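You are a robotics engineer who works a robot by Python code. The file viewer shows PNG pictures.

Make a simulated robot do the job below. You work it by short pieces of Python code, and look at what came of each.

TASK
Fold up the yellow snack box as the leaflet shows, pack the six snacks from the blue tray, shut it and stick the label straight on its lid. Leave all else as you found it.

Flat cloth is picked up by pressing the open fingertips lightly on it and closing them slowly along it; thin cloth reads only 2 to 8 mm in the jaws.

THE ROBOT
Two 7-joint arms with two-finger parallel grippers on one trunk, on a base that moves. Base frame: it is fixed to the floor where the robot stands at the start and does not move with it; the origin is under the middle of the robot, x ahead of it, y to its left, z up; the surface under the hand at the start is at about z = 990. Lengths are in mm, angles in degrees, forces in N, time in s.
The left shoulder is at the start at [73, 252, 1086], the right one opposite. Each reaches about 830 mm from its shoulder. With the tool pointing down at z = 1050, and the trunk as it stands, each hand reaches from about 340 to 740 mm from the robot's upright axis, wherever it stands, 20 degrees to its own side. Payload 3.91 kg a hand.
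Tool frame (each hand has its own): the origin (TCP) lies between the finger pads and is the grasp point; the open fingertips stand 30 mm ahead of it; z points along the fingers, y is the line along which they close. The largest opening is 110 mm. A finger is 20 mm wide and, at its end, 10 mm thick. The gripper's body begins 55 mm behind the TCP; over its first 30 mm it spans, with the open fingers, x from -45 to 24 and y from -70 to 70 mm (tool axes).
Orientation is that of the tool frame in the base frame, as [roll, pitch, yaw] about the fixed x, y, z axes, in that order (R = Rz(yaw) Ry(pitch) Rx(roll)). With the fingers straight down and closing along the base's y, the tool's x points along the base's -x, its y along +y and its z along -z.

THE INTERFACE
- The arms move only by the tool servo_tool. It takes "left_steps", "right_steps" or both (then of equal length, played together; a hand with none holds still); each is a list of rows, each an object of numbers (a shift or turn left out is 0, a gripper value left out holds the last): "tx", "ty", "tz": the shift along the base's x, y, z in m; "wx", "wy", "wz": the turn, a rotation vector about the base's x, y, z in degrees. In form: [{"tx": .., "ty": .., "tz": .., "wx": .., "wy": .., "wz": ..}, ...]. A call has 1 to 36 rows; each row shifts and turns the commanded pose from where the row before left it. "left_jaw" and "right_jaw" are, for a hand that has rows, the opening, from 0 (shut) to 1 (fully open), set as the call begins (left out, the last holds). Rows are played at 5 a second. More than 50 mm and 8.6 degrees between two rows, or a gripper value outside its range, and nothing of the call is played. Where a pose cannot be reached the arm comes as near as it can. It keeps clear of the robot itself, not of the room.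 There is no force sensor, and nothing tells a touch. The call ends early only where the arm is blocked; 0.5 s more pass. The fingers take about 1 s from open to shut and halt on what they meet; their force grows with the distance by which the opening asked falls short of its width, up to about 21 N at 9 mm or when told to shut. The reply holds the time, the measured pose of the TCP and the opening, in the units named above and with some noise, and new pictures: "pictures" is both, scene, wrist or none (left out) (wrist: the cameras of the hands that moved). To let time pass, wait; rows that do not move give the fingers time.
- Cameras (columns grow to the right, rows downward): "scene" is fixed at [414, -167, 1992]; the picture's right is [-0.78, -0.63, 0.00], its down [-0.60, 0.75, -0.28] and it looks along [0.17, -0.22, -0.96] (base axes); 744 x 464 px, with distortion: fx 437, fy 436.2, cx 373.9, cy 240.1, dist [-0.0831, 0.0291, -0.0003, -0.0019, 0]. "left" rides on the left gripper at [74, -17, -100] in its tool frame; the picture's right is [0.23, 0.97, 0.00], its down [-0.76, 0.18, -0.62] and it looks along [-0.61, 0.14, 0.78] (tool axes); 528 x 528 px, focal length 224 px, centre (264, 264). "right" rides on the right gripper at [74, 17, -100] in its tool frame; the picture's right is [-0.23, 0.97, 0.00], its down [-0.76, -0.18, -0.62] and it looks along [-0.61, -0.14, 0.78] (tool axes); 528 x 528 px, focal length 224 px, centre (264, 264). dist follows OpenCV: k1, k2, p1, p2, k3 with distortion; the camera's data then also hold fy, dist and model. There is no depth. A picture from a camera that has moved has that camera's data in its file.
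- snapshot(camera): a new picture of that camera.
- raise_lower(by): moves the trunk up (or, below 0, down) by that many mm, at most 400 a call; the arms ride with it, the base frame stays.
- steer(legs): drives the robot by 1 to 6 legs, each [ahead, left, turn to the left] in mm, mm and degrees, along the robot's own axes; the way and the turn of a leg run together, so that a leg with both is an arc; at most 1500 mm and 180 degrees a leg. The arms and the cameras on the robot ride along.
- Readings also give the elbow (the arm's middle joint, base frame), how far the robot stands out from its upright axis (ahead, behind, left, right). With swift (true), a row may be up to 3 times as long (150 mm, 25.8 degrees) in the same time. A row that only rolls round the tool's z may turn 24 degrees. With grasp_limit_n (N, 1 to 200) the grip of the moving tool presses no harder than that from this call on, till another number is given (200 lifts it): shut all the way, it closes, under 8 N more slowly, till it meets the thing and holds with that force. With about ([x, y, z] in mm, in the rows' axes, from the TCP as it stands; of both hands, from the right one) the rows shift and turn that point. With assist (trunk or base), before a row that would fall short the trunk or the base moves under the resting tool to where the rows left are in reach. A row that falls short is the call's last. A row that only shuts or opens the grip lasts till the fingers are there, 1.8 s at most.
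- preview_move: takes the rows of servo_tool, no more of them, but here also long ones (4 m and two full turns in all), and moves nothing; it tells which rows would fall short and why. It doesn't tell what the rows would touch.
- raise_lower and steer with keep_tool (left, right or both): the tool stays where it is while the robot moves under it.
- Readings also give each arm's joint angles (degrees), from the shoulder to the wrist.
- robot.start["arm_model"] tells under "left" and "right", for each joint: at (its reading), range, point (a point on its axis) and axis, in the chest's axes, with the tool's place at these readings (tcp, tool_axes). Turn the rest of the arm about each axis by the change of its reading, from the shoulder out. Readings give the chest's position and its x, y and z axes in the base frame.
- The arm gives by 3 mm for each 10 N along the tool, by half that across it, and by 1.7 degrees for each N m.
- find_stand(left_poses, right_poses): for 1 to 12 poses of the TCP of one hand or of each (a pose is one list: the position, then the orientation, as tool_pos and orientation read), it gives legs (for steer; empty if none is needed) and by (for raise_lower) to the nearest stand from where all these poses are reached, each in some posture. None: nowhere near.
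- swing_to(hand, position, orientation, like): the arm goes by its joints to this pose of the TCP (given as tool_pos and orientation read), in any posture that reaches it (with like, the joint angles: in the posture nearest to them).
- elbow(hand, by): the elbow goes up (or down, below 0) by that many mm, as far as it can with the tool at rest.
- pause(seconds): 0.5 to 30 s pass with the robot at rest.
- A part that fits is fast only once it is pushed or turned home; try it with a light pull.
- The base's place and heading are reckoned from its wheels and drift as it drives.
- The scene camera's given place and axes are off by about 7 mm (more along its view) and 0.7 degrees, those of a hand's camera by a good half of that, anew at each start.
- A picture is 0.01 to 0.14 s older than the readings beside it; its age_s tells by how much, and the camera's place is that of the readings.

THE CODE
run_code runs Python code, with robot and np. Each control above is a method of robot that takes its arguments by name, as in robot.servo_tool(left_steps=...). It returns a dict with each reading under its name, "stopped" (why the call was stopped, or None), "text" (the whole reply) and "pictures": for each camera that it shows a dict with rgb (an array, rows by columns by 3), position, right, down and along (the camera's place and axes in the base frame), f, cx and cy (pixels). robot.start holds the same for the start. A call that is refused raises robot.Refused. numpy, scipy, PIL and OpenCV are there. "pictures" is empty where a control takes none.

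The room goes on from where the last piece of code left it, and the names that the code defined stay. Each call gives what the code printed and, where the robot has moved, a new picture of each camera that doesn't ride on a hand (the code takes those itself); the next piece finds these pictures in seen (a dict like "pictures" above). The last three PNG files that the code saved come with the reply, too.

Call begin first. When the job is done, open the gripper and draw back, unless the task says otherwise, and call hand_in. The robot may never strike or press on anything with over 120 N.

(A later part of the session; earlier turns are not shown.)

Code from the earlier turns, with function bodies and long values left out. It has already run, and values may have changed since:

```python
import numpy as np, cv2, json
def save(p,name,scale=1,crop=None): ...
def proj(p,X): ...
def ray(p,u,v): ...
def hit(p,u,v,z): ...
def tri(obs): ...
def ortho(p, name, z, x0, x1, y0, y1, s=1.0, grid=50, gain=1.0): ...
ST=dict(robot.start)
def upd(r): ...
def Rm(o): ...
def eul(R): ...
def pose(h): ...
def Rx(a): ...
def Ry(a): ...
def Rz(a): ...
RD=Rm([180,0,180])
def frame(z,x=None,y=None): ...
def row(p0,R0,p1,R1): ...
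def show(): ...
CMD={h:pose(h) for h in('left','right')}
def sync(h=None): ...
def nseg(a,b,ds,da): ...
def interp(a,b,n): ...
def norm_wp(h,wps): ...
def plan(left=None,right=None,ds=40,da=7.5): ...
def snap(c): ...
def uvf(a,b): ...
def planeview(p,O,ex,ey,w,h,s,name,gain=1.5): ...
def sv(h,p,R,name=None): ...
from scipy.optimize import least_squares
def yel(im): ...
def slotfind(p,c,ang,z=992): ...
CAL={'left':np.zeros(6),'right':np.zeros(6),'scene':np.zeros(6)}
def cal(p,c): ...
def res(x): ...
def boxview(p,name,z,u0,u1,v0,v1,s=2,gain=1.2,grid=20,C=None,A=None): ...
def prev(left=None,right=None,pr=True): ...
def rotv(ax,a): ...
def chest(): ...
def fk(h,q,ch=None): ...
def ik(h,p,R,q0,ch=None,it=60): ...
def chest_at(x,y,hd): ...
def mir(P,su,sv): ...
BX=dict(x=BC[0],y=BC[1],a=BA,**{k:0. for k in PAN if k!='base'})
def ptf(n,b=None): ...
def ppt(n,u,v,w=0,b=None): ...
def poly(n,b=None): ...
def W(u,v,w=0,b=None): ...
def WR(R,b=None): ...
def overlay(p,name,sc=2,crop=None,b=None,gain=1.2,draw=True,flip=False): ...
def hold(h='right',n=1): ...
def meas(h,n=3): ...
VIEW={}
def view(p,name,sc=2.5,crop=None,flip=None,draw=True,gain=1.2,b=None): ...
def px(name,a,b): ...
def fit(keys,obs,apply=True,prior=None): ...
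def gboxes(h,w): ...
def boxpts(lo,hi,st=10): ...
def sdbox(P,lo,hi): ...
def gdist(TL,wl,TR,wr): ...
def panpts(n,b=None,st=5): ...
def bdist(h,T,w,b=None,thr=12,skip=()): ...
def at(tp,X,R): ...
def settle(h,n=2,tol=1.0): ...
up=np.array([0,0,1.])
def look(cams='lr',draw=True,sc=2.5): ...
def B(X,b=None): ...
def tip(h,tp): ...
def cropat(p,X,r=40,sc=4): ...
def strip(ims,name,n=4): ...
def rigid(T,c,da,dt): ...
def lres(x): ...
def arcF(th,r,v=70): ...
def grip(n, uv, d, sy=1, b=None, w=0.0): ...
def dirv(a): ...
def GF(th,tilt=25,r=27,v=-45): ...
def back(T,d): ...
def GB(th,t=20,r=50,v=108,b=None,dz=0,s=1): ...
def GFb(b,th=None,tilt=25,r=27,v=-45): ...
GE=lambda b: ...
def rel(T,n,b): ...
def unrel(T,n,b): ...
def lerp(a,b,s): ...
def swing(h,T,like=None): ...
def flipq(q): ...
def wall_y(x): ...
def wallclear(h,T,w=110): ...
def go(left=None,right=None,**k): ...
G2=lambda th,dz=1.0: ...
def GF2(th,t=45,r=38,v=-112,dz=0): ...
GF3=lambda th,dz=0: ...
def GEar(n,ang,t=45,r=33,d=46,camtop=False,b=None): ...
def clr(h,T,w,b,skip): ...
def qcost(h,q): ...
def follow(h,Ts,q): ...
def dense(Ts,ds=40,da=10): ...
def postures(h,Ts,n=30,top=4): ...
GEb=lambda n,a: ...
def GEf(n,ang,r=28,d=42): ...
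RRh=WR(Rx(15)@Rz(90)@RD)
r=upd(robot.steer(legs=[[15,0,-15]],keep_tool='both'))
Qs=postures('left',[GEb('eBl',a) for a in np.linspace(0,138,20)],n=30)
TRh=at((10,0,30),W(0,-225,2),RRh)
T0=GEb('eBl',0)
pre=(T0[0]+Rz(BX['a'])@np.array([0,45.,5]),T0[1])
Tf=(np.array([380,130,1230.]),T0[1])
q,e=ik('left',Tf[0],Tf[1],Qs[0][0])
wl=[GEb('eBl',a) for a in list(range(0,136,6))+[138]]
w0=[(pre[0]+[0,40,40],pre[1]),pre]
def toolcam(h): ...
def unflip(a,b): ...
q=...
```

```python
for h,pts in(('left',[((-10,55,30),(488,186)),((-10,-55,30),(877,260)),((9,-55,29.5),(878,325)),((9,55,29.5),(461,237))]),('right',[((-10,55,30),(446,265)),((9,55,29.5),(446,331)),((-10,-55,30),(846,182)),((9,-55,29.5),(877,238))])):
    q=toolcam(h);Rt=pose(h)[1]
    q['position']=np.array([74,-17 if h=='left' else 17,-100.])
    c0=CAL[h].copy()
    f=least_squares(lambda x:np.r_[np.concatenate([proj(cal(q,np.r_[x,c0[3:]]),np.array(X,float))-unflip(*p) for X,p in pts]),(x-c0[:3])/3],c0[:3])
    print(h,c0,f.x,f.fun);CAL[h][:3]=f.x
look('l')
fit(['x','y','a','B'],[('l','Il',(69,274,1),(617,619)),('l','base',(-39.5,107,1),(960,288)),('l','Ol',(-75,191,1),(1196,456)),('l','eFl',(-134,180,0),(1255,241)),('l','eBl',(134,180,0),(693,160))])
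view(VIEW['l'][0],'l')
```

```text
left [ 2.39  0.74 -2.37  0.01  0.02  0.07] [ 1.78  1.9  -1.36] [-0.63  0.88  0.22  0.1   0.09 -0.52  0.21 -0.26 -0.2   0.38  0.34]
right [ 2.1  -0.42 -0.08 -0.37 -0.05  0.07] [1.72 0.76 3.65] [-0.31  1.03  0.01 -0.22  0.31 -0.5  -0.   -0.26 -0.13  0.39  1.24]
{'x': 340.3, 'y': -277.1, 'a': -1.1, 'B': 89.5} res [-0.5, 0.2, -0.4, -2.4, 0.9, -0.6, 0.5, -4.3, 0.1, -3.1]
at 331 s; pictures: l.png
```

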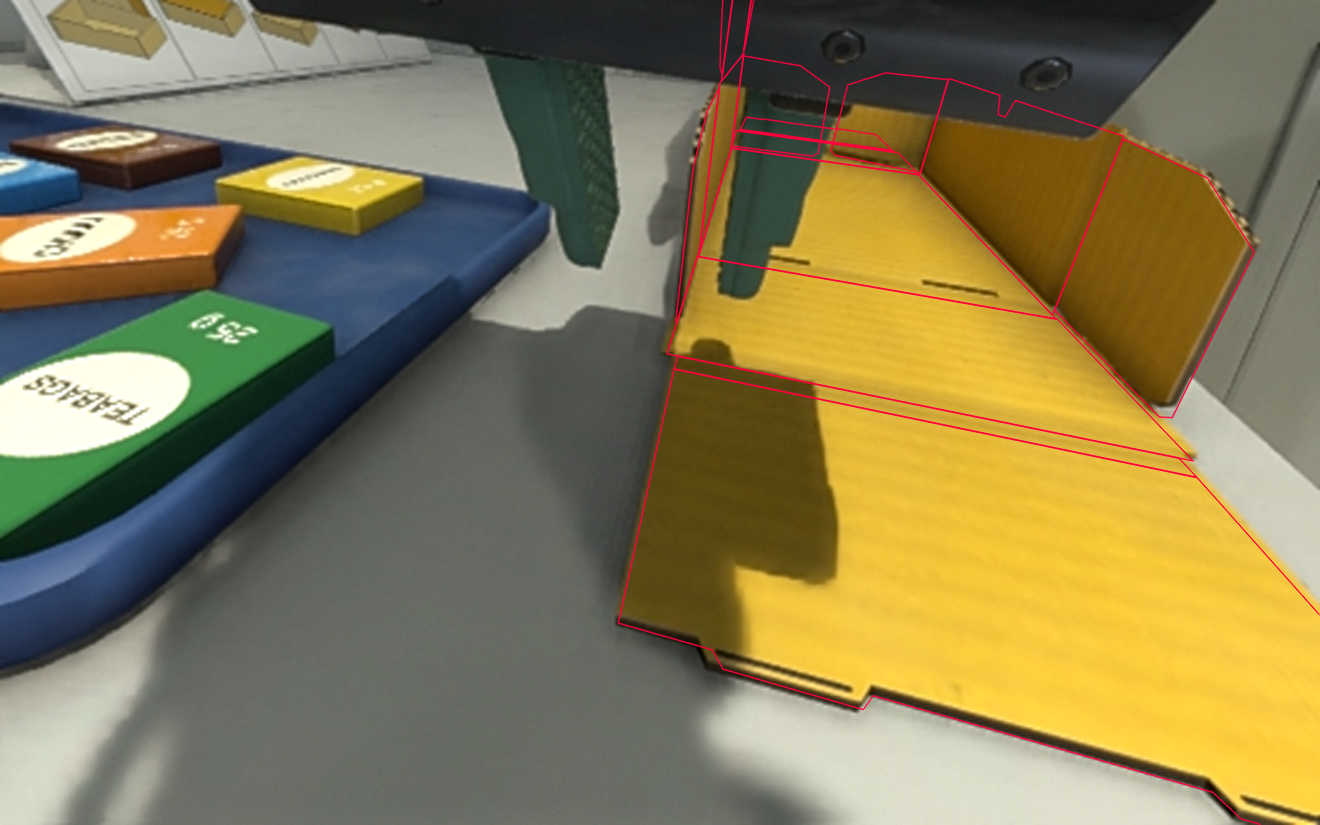

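```python
BX.update(y=-275.5,x=341)
go(left=[GEb('eBl',0)],ds=12);go(lj=0);hold('left',3);print(ST['left_width'])
BX['B']=88
wl=[GEb('eBl',a) for a in list(range(0,136,6))+[138]];wl2=[GEb('eBl',a) for a in range(133,87,-5)]
go(left=wl[:8],ds=15,da=7)
if prev(left=wl[8:]+wl2):
    go(left=wl[8:],ds=15,da=7);hold('left',2);BX['eBl']=138;view(snap('scene'),'s0',3)
    go(left=wl2,ds=15,da=7);go(lj=36);hold('left',2);BX['eBl']=88;look('l')
```

```text
left [ 418.9  -98.2 1055.4] err [-0.7 -0.8  3.7] 0.5 w 29.8 q [110, 42, -112, 102, 112, -40, -28]
left [ 418.6  -96.8 1052.7] err [-1.   0.6  1. ] 0.5 w 2.5 q [110, 42, -112, 102, 112, -40, -28]
2.3
left [ 373.8 -112.8 1055.2] err [-0.5  1.6  1.9] 0.6 w 2.3 q [117, 36, -118, 123, 59, -48, 68]
every row is in reach
left [ 371.7 -215.3 1055.8] err [-0.5  2.6  2.5] 1.2 w 2.5 q [106, -9, -106, 73, 81, -105, 141]
left [ 348.4 -162.4 1056.8] err [-1.9  0.8  2.7] 0.7 w 2.5 q [113, 12, -110, 114, 64, -84, 117]
left [ 348.5 -163.7 1057. ] err [-1.8 -0.5  2.9] 0.3 w 36.3 q [113, 13, -110, 114, 64, -84, 117]
at 343 s; pictures: scene, s0.png, l.png
```

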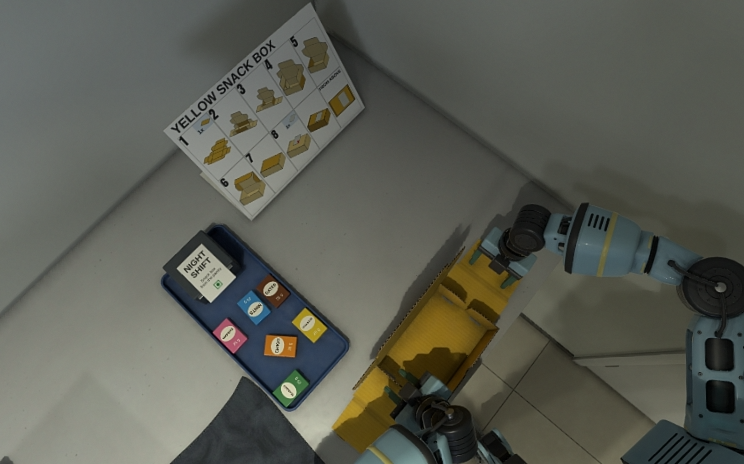

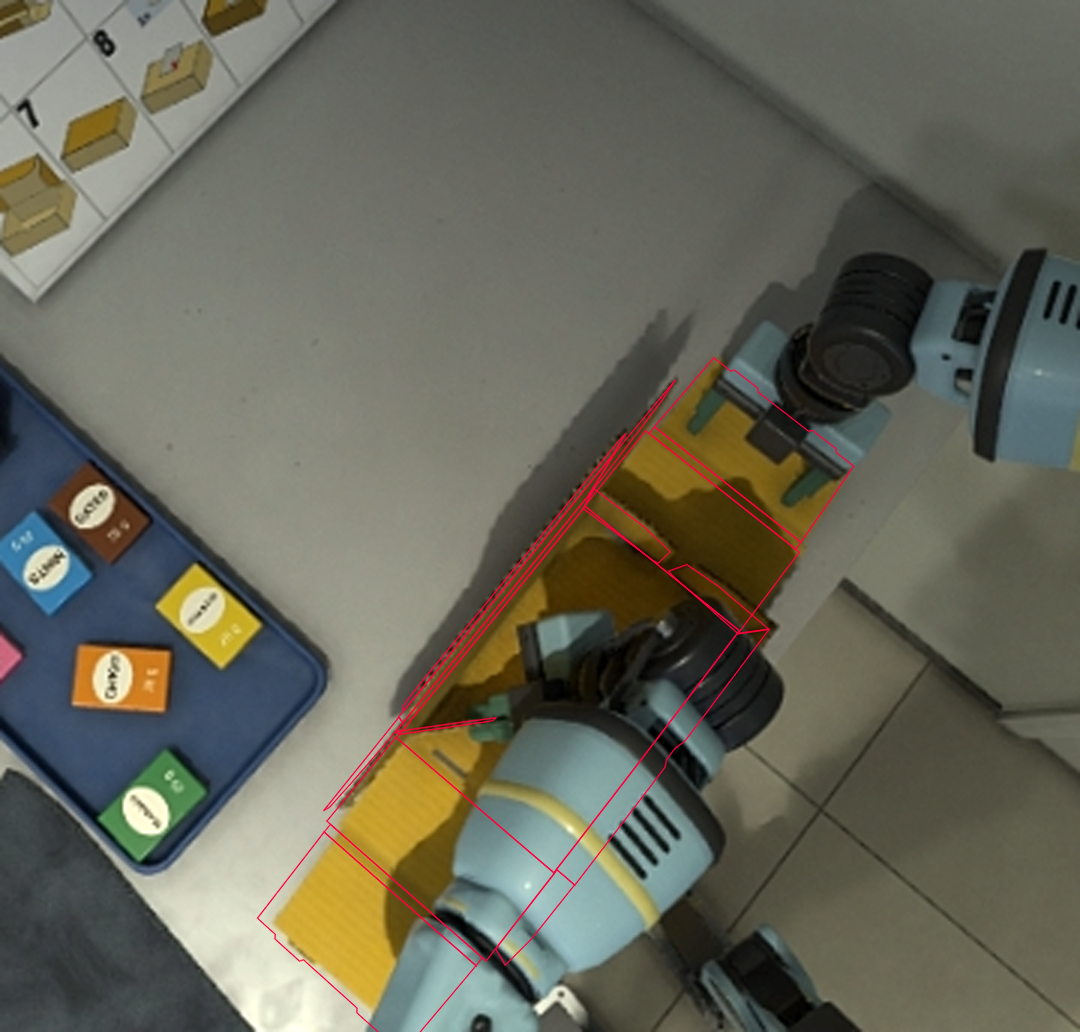

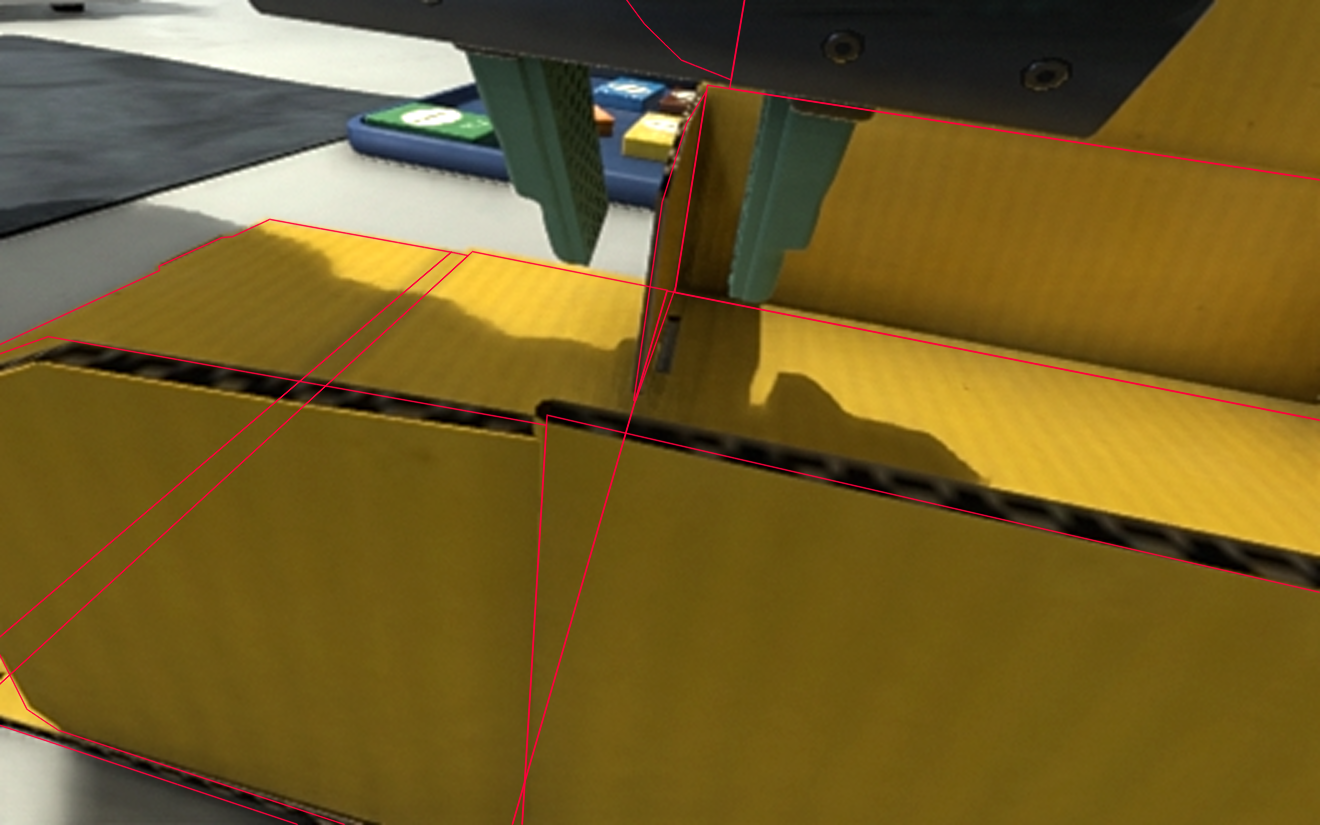

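```python
T0=GEf('eFl',0)
w0=[(CMD['left'][0]+[-15,0,80],None),back(T0,75)]
wl=[GEf('eFl',a) for a in list(range(0,136,6))+[138]];wl2=[GEf('eFl',a) for a in range(133,87,-5)]
if prev(left=w0+wl+wl2):
    go(left=w0,ds=25,lj=30);settle('left',1);look('l')
else: postures('left',wl)
```

```text
every row is in reach
left [ 260.4 -122.1 1125.6] err [-1.5 -0.2  1.4] 0.3 w 30.5 q [156, 3, -136, 118, 139, -44, 173]
left settled err [0.41 0.69 0.82] 0.19
at 348 s; pictures: scene, l.png
```

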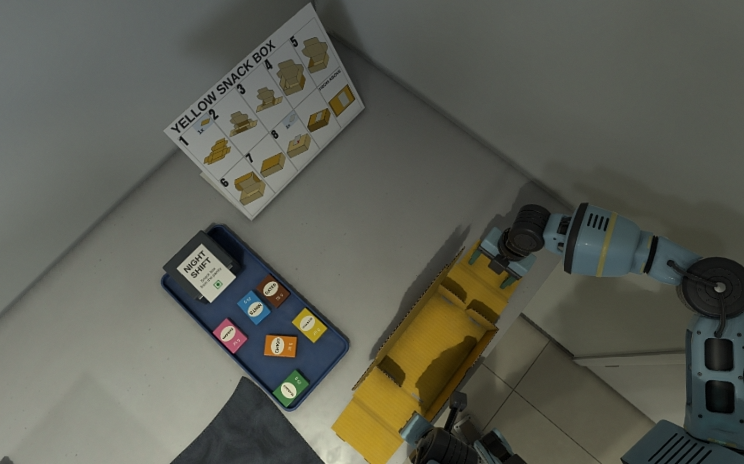

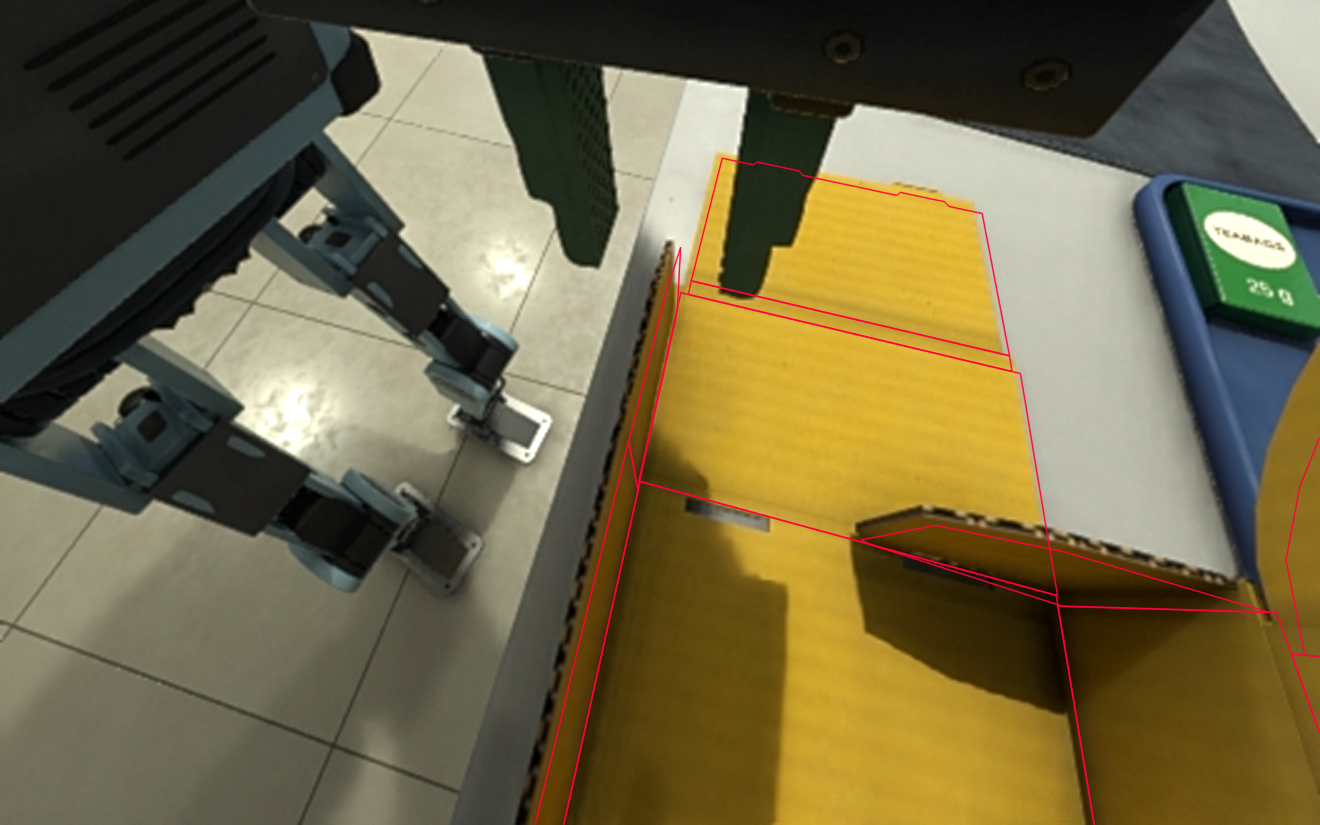

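```python
fit(['x','y','a','F','B','eBl'],[('l','base',(-39.5,107,1),(727,515)),('l','Il',(-69,274,1),(717,153)),('l','Il',(69,274,1),(973,203)),('l','eFl',(-134,180,0),(669,243)),('l','B',(153,110,0),(1245,581)),('l','eBl',(134,180,0),(920,510))])
wl=[GEf('eFl',a) for a in list(range(0,136,6))+[138]];wl2=[GEf('eFl',a) for a in range(133,87,-5)]
go(left=[back(wl[0],40),wl[0]],ds=15);go(lj=0);hold('left',3);print(ST['left_width'])
go(left=wl,ds=15,da=7);hold('left',2)
go(left=wl2,ds=15,da=7)
go(lj=30);hold('left',2);BX['eFl']=88
go(left=[back(CMD['left'],90)],ds=20)
go(right=[(TRh[0]+up*60,RRh)],ds=20)
look('lrs')
```

```text
{'x': 342.1, 'y': -272.1, 'a': -0.0, 'F': 84.9, 'B': 90.3, 'eBl': 88.5} res [-0.4, -0.2, 0.9, 0.4, 0.1, 0.1, -0.1, 1.1, -1.0, -0.1, 1.4, -0.0]
left [ 263.9 -119.2 1049.7] err [1.5 0.8 0.5] 0.2 w 30.5 q [152, -10, -146, 120, 140, -27, 174]
left [ 263.4 -118.9 1051. ] err [1.  1.1 1.8] 0.2 w 2.3 q [152, -10, -146, 120, 140, -27, 174]
2.3
left [ 292.3 -195.5 1052.2] err [ 1.9 -2.2  0.5] 1.2 w 2.4 q [125, 5, -119, 103, 105, -61, 56]
left [ 306.4 -161.4 1053.8] err [ 2.2 -0.8  0.9] 0.5 w 2.5 q [130, 7, -125, 107, 109, -56, 102]
left [ 304.6 -159.7 1054.2] err [0.4 0.9 1.3] 0.6 w 30.2 q [130, 7, -125, 107, 109, -56, 102]
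left [ 299.  -160.4 1143.3] err [2.8 0.2 0.7] 0.5 w 30.2 q [139, 11, -118, 106, 119, -65, 97]
right [ 340.  -495.7 1084.9] err [-1.2  1.2  0.9] 0.2 w 80.1 q [-54, 136, 51, 84, 127, -70, -79]
at 364 s; pictures: scene, l.png, r.png, s.png
```

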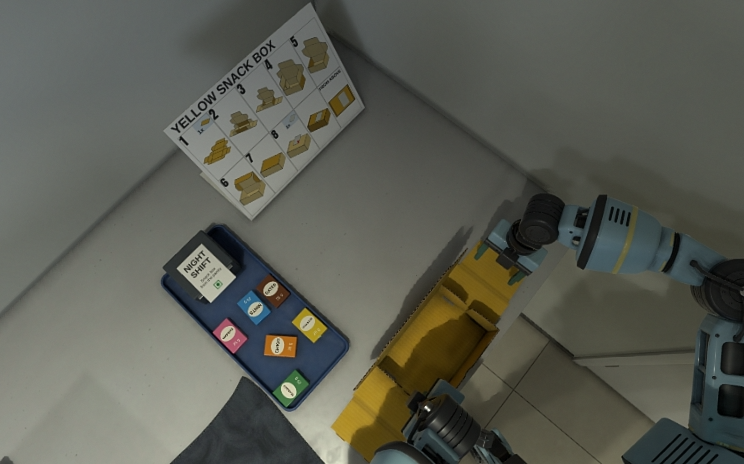

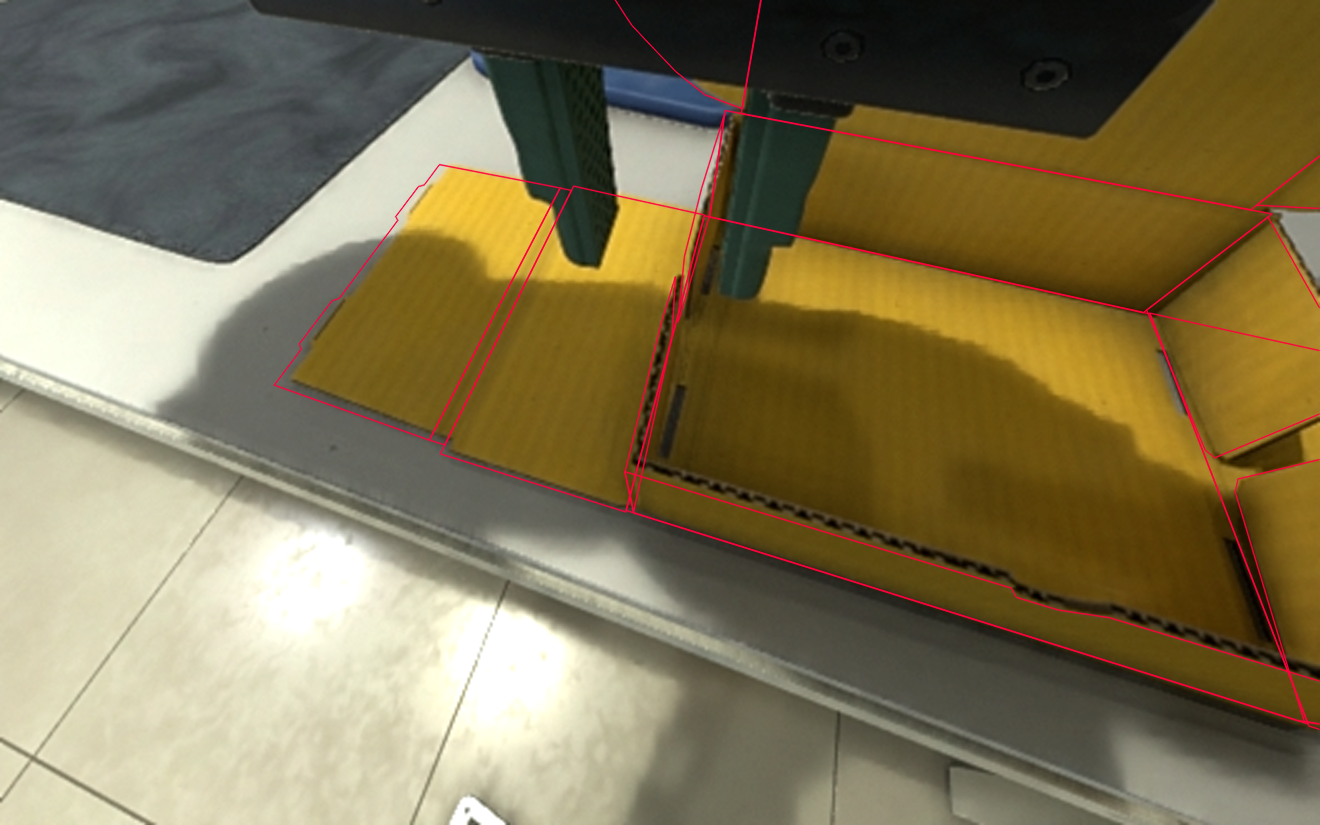

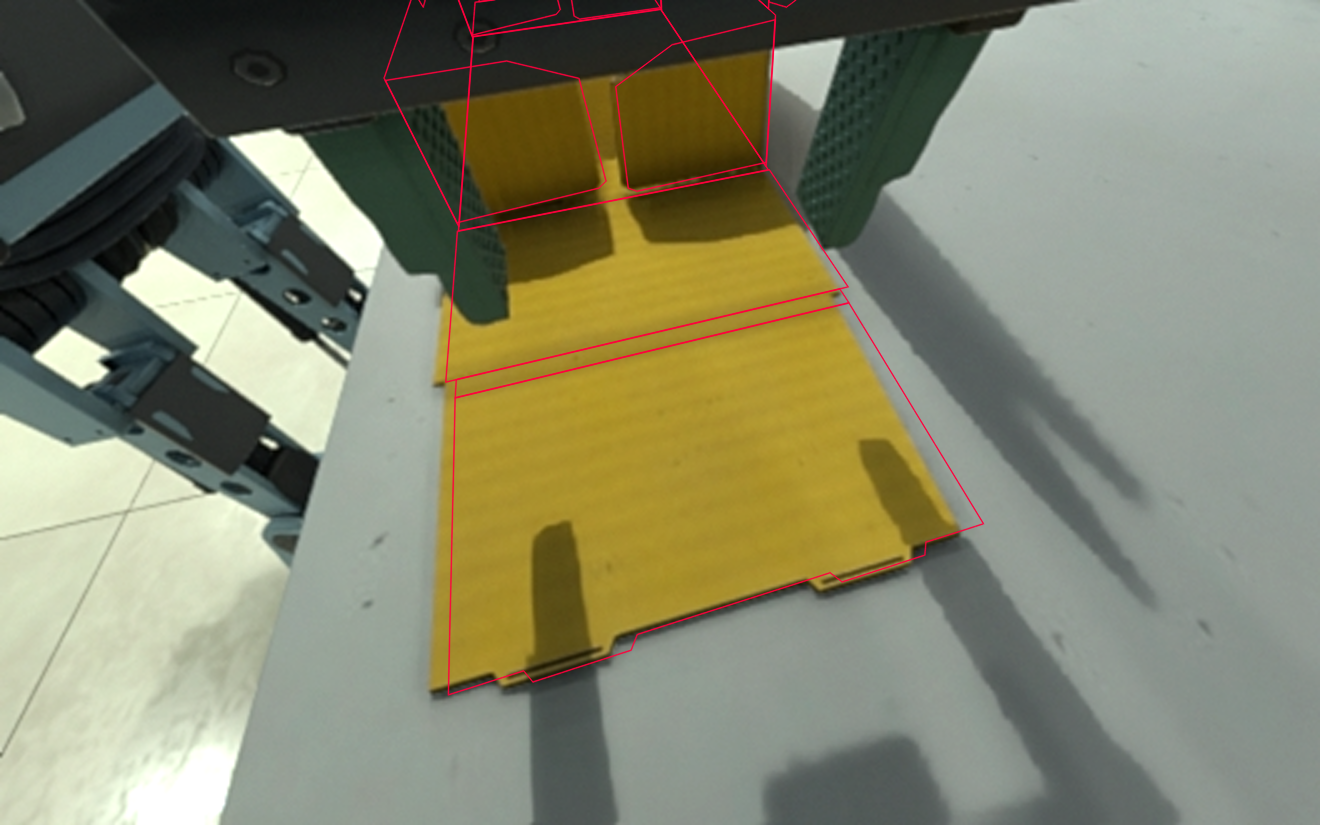

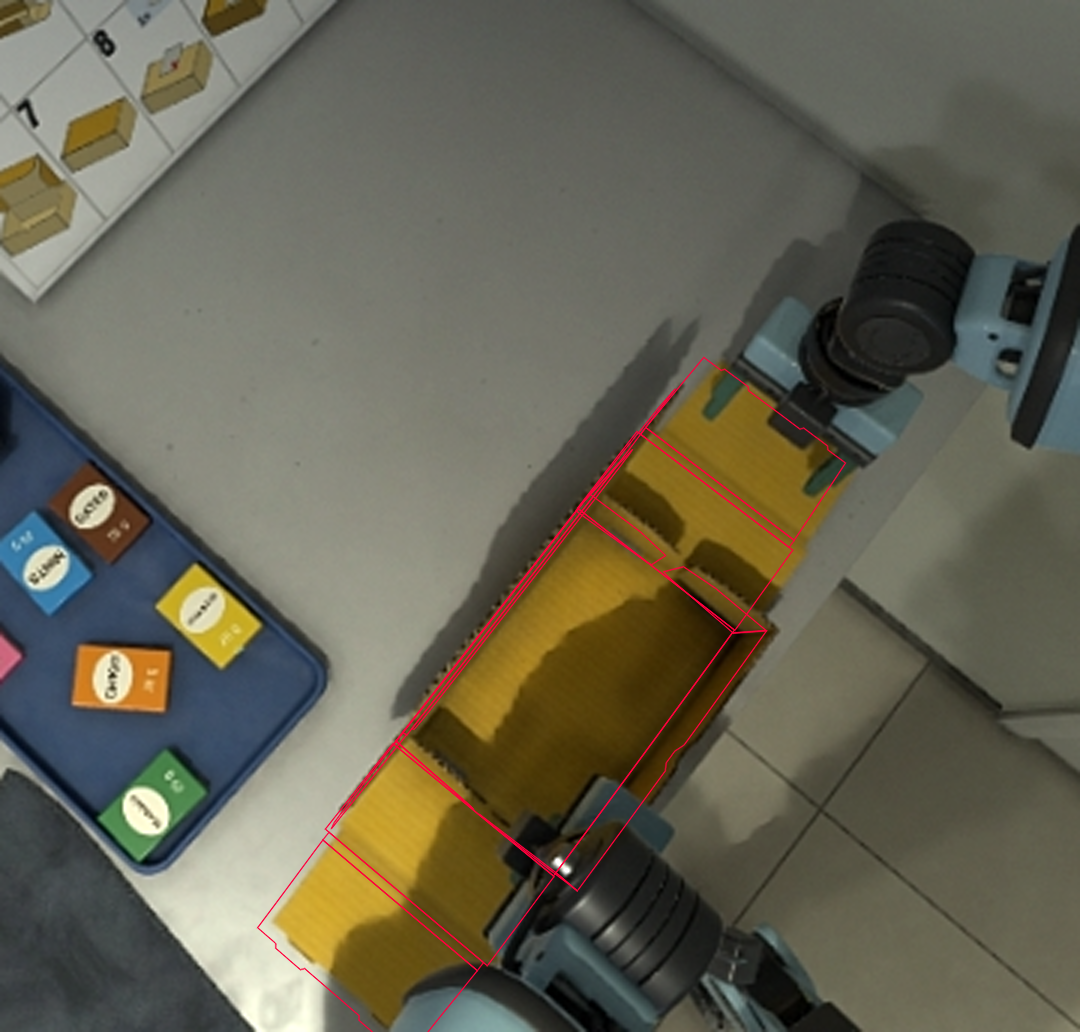

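```python
fit(['x','y','a'],[('l','base',(-39.5,107,1),(674,421)),('l','Il',(-69,274,1),(292,380)),('l','Ol',(-75,191,1),(447,450)),('r','Ir',(69,-274,1),(960,532)),('r','Ir',(-69,-274,1),(431,691))])
RRh=WR(Rx(12)@Rz(90)@RD);TRh=at((10,0,30),W(22,-40,2),RRh);print(bdist('right',TRh,50))
def RL(beta): return WR(Rx(-beta)@RD)
PL=(0,55,30)
T0=at(PL,W(0,283,25),RL(2.5));print(bdist('left',T0,110),gdist(T0,110,TRh,50))
wl=[(CMD['left'][0]+[0,120,20],None),T0]
wr=[(CMD['right'][0]+[0,0,70],None),(TRh[0]+[-20,0,130],RRh),(TRh[0]+[-20,0,20],RRh),(TRh[0]+up*10,RRh)]
if prev(left=wl,right=wr):
    go(left=wl,lj=110,ds=30);go(right=wr,rj=50,ds=25);settle('right',1);go(right=[(TRh[0]-up*5,RRh)],ds=8);settle('left',1)
    look('lr')
```

```text
{'x': 341.4, 'y': -272.7, 'a': -0.7} res [3.8, 0.3, 6.2, 0.7, 2.5, 0.6, -6.0, 0.3, 0.5, -2.7]
[(-7, 'body', 'lid'), (0, 'f+', 'base'), (0, 'f-', 'base'), (2, 'body', 'B'), (2, 'f+', 'table'), (2, 'f-', 'table'), (2, 'j6', 'T'), (3, 'j6', 'Dr'), (3, 'j6', 'lid'), (12, 'F-', 'lid')]
[] (165.3, 'F-', 'box')
right hand would fall short: row 2, 3, 4 (row 2: joint 1, 2 at its end (1 is at the shoulder); short by 7.0 mm and 0.0 degrees; another posture of the arm reaches the last pose; with assist the robot looks for a place from which the rows are in reach)
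at 364 s; pictures: scene
```

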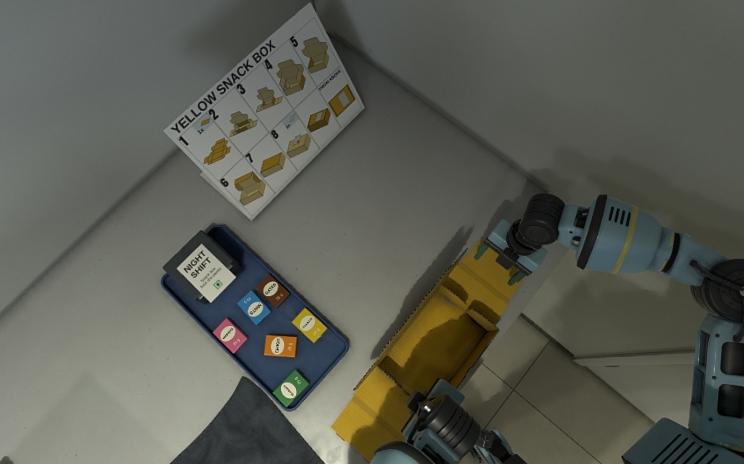

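```python
go(left=[(CMD['left'][0]+[0,120,20],None)],lj=110,ds=30)
r=upd(robot.steer(legs=[[0,0,15]],keep_tool='both'));print(r['stopped']);settle('left',1);settle('right',1);show()
go(left=[(T0[0]+up*70,T0[1])],right=[(CMD['right'][0]+[0,0,70],None)],rj=50)
look('lr')
prev(right=wr[1:])
```

```text
left [ 299.6  -41.  1162.8] err [ 3.4 -0.4  0.2] 0.5 w 110.1 q [146, 30, -124, 123, 116, -66, 92]
None
left settled err [-0.99 -0.01  1.34] 0.11
right settled err [-0.82 -0.79  1.23] 0.1
left [295.5, -40.9, 1163.9] [-179.9, 5.2, -178.0] w 110.1 q [136.4, 16.5, -116.9, 109.7, 117.5, -66.5, 81.7] elb [193.3, 236.2, 1455.6]
right [340.4, -497.7, 1085.2] [180.0, 14.9, -90.5] w 80.1 q [-43.3, 112.3, 40.9, 98.3, 116.9, -71.2, -70.7] elb [53.5, -635.0, 1334.3]
base [-75.4, -81.9, -0.3] out [474.0, 280.0, 388.0, 626.0] chest [-92.1, -82.4, 1261.0] trunk [-513.0, 2.0] clock 369.3
left [ 343.9  -41.  1116.4] err [-0.1  2.3 -1.4] 0.2 w 110.1 q [126, 16, -118, 98, 117, -67, 70]
right [ 342.9 -497.7 1154.6] err [ 1.7 -0.8  0.6] 0.1 w 50.4 q [-36, 114, 43, 96, 120, -80, -70]
every row is in reach
at 371 s; pictures: scene, l.png, r.png
```

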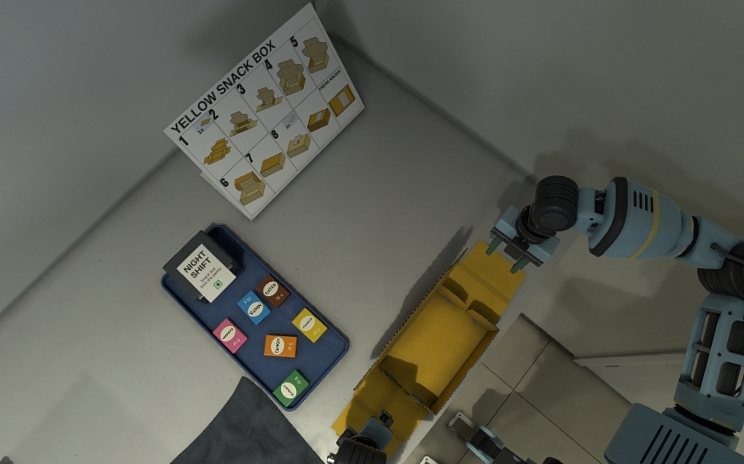

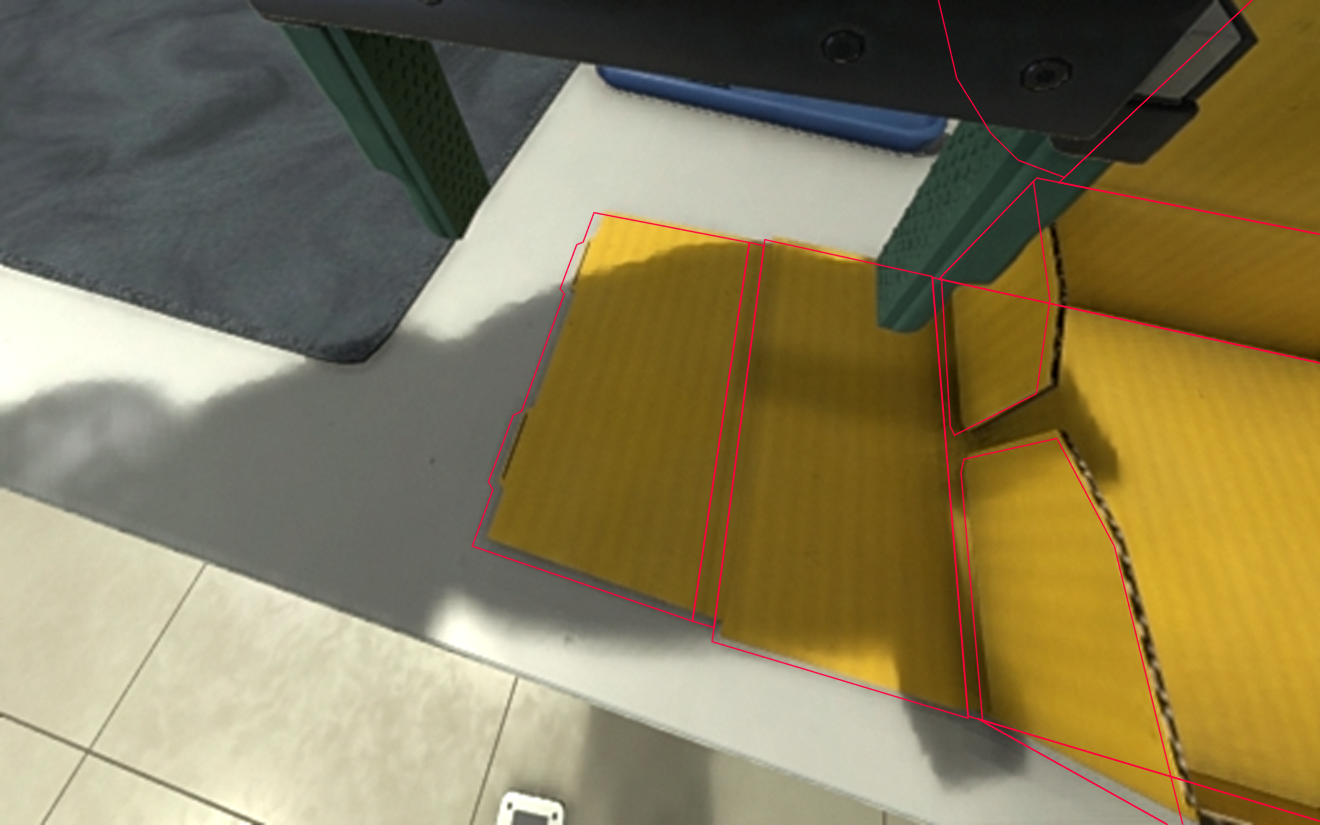

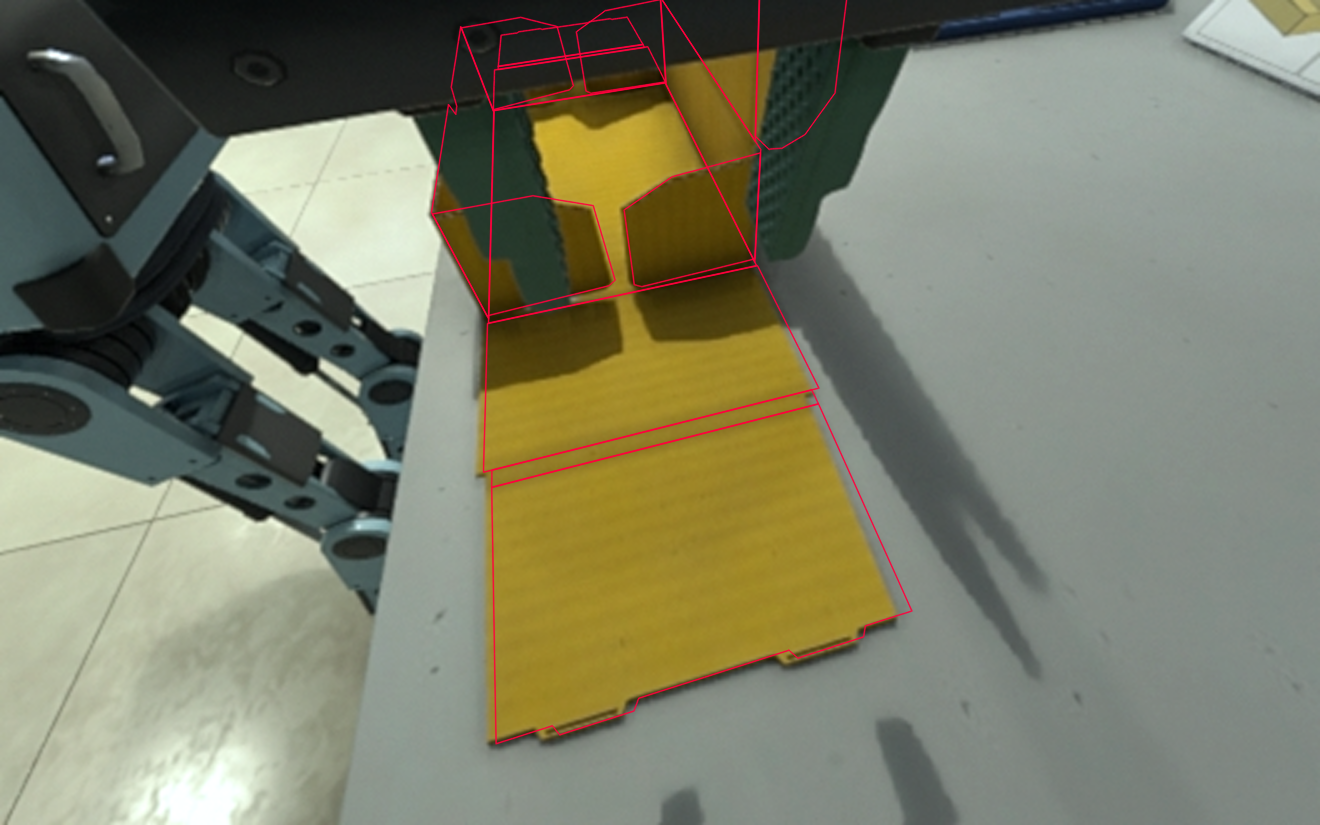

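```python
fit(['x','y','a','F','eFl','eBl'],[('l','Il',(-67.5,274,1),(489,538)),('l','Il',(67.5,274,1),(601,211)),('l','Ol',(-75,191,1),(720,636)),('l','eFl',(-134,180,0),(1062,432)),('l','eBl',(134,180,0),(1054,384)),('l','F',(-152,110,0),(1191,810)),('r','Ir',(67.5,-274,1),(896,617)),('r','Ir',(-67.5,-274,1),(488,741))])
RRh=WR(Rx(12)@Rz(90)@RD);TRh=at((10,0,30),W(21,-40,2),RRh)
wr=[(TRh[0]+[-20,0,130],RRh),(TRh[0]+[-20,0,20],RRh),(TRh[0]+up*10,RRh)]
go(right=wr,ds=25);settle('right',1);go(right=[(TRh[0]-up*5,RRh)],ds=8)
go(left=[at(PL,W(0,284,10),RL(2.5))],ds=20);settle('left',1)
for v,z in((283,2),(282,-1),(278,-1),(275,-1),(272,-1),(270,-1)):
    go(left=[at(PL,W(0,v,z),RL(2.5))],ds=12,quiet=True);print(v,z,B(tip('left',PL)))
look('lr')
```

```text
{'x': 340.9, 'y': -274.6, 'a': -1.2, 'F': 87.0, 'eFl': 89.4, 'eBl': 91.1} res [3.8, 2.0, 0.8, 0.1, 1.4, -0.1, -0.0, 0.2, 0.2, -4.6, 0.5, -0.1, -3.0, -2.4, -0.4, -3.7]
right [ 362.  -310.4 1034.4] err [0.9 1.1 0.6] 0.3 w 50.4 q [-55, 138, 44, 105, 114, -51, -43]
right settled err [-0.85  1.01 -0.82] 0.35
right [ 361.2 -311.  1024.4] err [0.1 0.5 5.6] 0.3 w 50.3 q [-57, 139, 44, 105, 114, -50, -43]
left [ 344.4  -43.  1032.4] err [-1.5  1.3 -0.4] 0.1 w 110.1 q [118, 13, -123, 98, 110, -59, 72]
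left settled err [-0.52  0.4   1.33] 0.3
283 2 [  0.11 282.54   2.34]
282 -1 [ -0.4  283.33  -0.26]
278 -1 [ -0.09 278.04  -0.38]
275 -1 [  0.56 275.51   1.02]
272 -1 [ -0.71 271.33   0.52]
270 -1 [ -0.53 270.95   0.51]
at 381 s; pictures: scene, l.png, r.png
```

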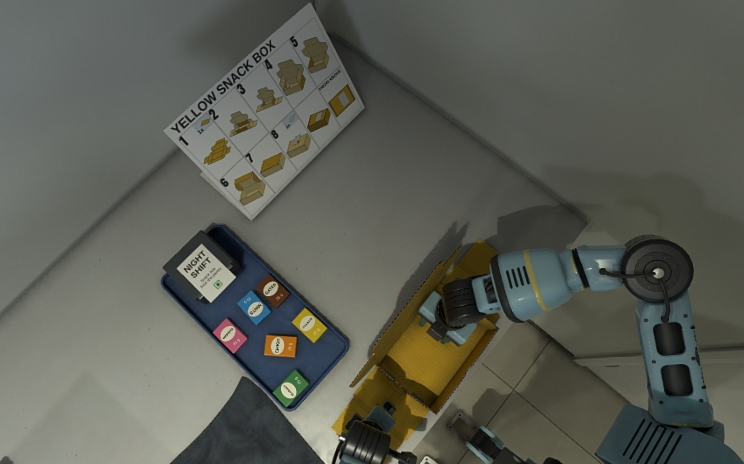

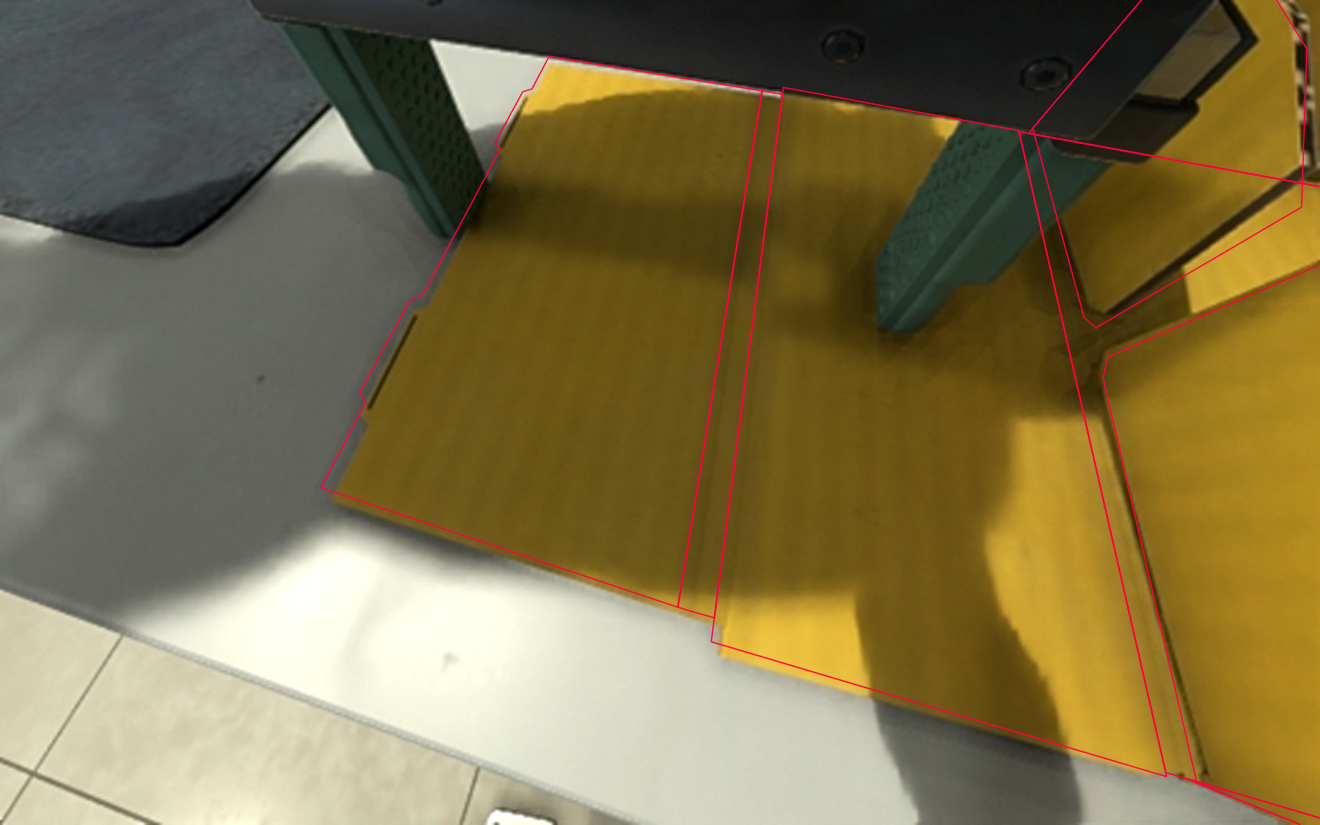

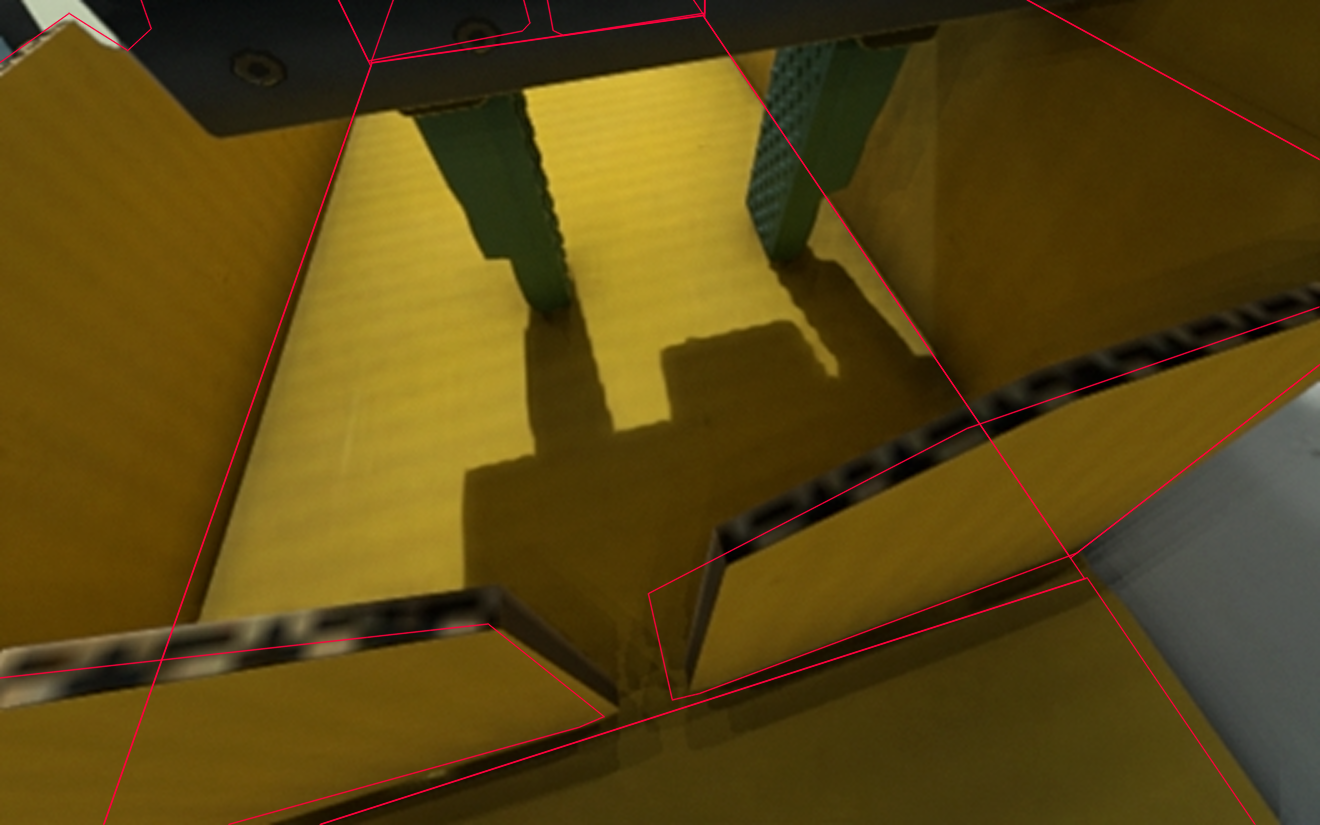

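```python
BX['B']=86;VH=110.5
def PW(r,h,s=1): return W(0,s*(VH+np.sqrt(r*r-h*h)),h)
ims=[]
for r,h,be in((156.5,-0.5,2.5),(156,4,2.5),(156,9,8),(156,14,20),(156,20,35),(156,26,50)):
    go(left=[at(PL,PW(r,h),RL(be))],ds=8,da=5,quiet=True);X=B(tip('left',PL));print(h,X,np.hypot(X[1]-VH,X[2]).round(1))
    ims.append(cv2.resize(snap('left')['rgb'][:330][::-1,::-1],None,fx=1,fy=1))
strip(ims,'st.png',3)
```

```text
-0.5 [  0.49 270.44   0.19] 159.9
4 [ -0.45 269.93   4.48] 159.5
9 [  1.44 266.85   9.93] 156.7
14 [  0.98 268.19  15.6 ] 158.5
20 [ -0.18 267.28  21.53] 158.3
26 [ -0.31 264.66  24.89] 156.2
at 386 s; pictures: scene, st.png
```

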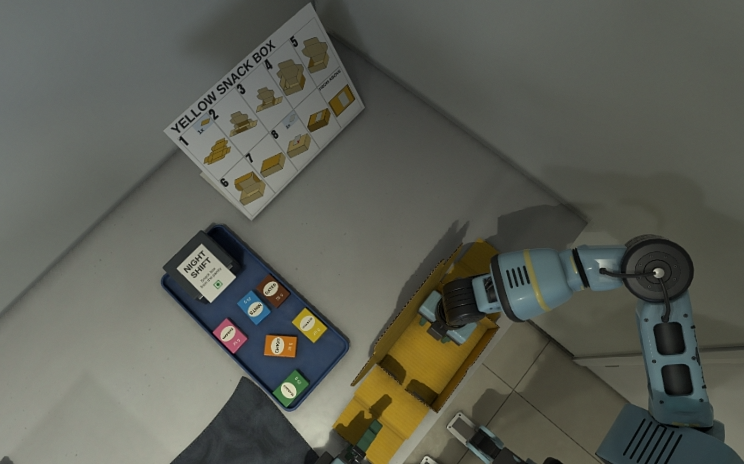

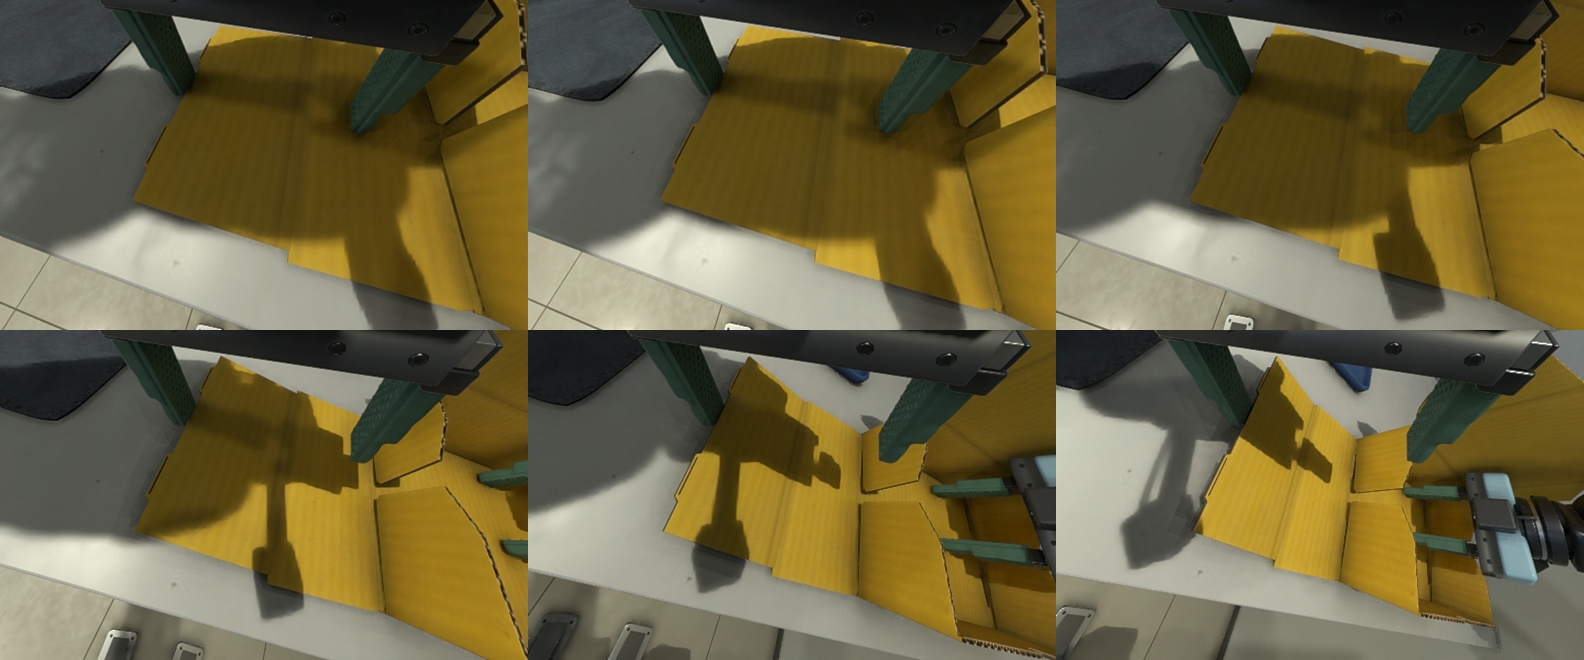

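```python
def PA(th,r,s=1): return W(0,s*(VH+r*np.cos(np.radians(th))),1.3+r*np.sin(np.radians(th)))
go(left=[at(PL,PW(140,27),RL(50))],ds=6)
ims=[snap('left')['rgb'][:330][::-1,::-1]]
go(left=[at(PL,PA(t,140),RL(be)) for t,be in((18,45),(26,38),(34,31),(42,24),(50,17),(58,10))],ds=12,da=5)
ims.append(snap('left')['rgb'][:330][::-1,::-1])
go(left=[at(PL,PA(t,140),RL(be)) for t,be in((65,5),(72,0),(80,0),(86,0))],ds=10,da=5)
ims.append(snap('left')['rgb'][:330][::-1,::-1]);strip(ims,'st.png',3)
BX['Ol']=87;look('ls')
```

```text
left [ 347.5  -34.4 1080.8] err [1.5 4.8 2. ] 1.5 w 110.2 q [102, 42, -105, 107, 122, -37, 45]
left [ 343.8 -140.7 1150.6] err [-0.1 -1.8  1.1] 0.3 w 110.1 q [125, 5, -111, 87, 123, -66, 70]
left [ 343.1 -211.6 1162.9] err [ 0.7 -2.2  1.5] 0.4 w 110.1 q [125, -13, -112, 66, 127, -78, 68]
at 392 s; pictures: scene, st.png, l.png, s.png
```

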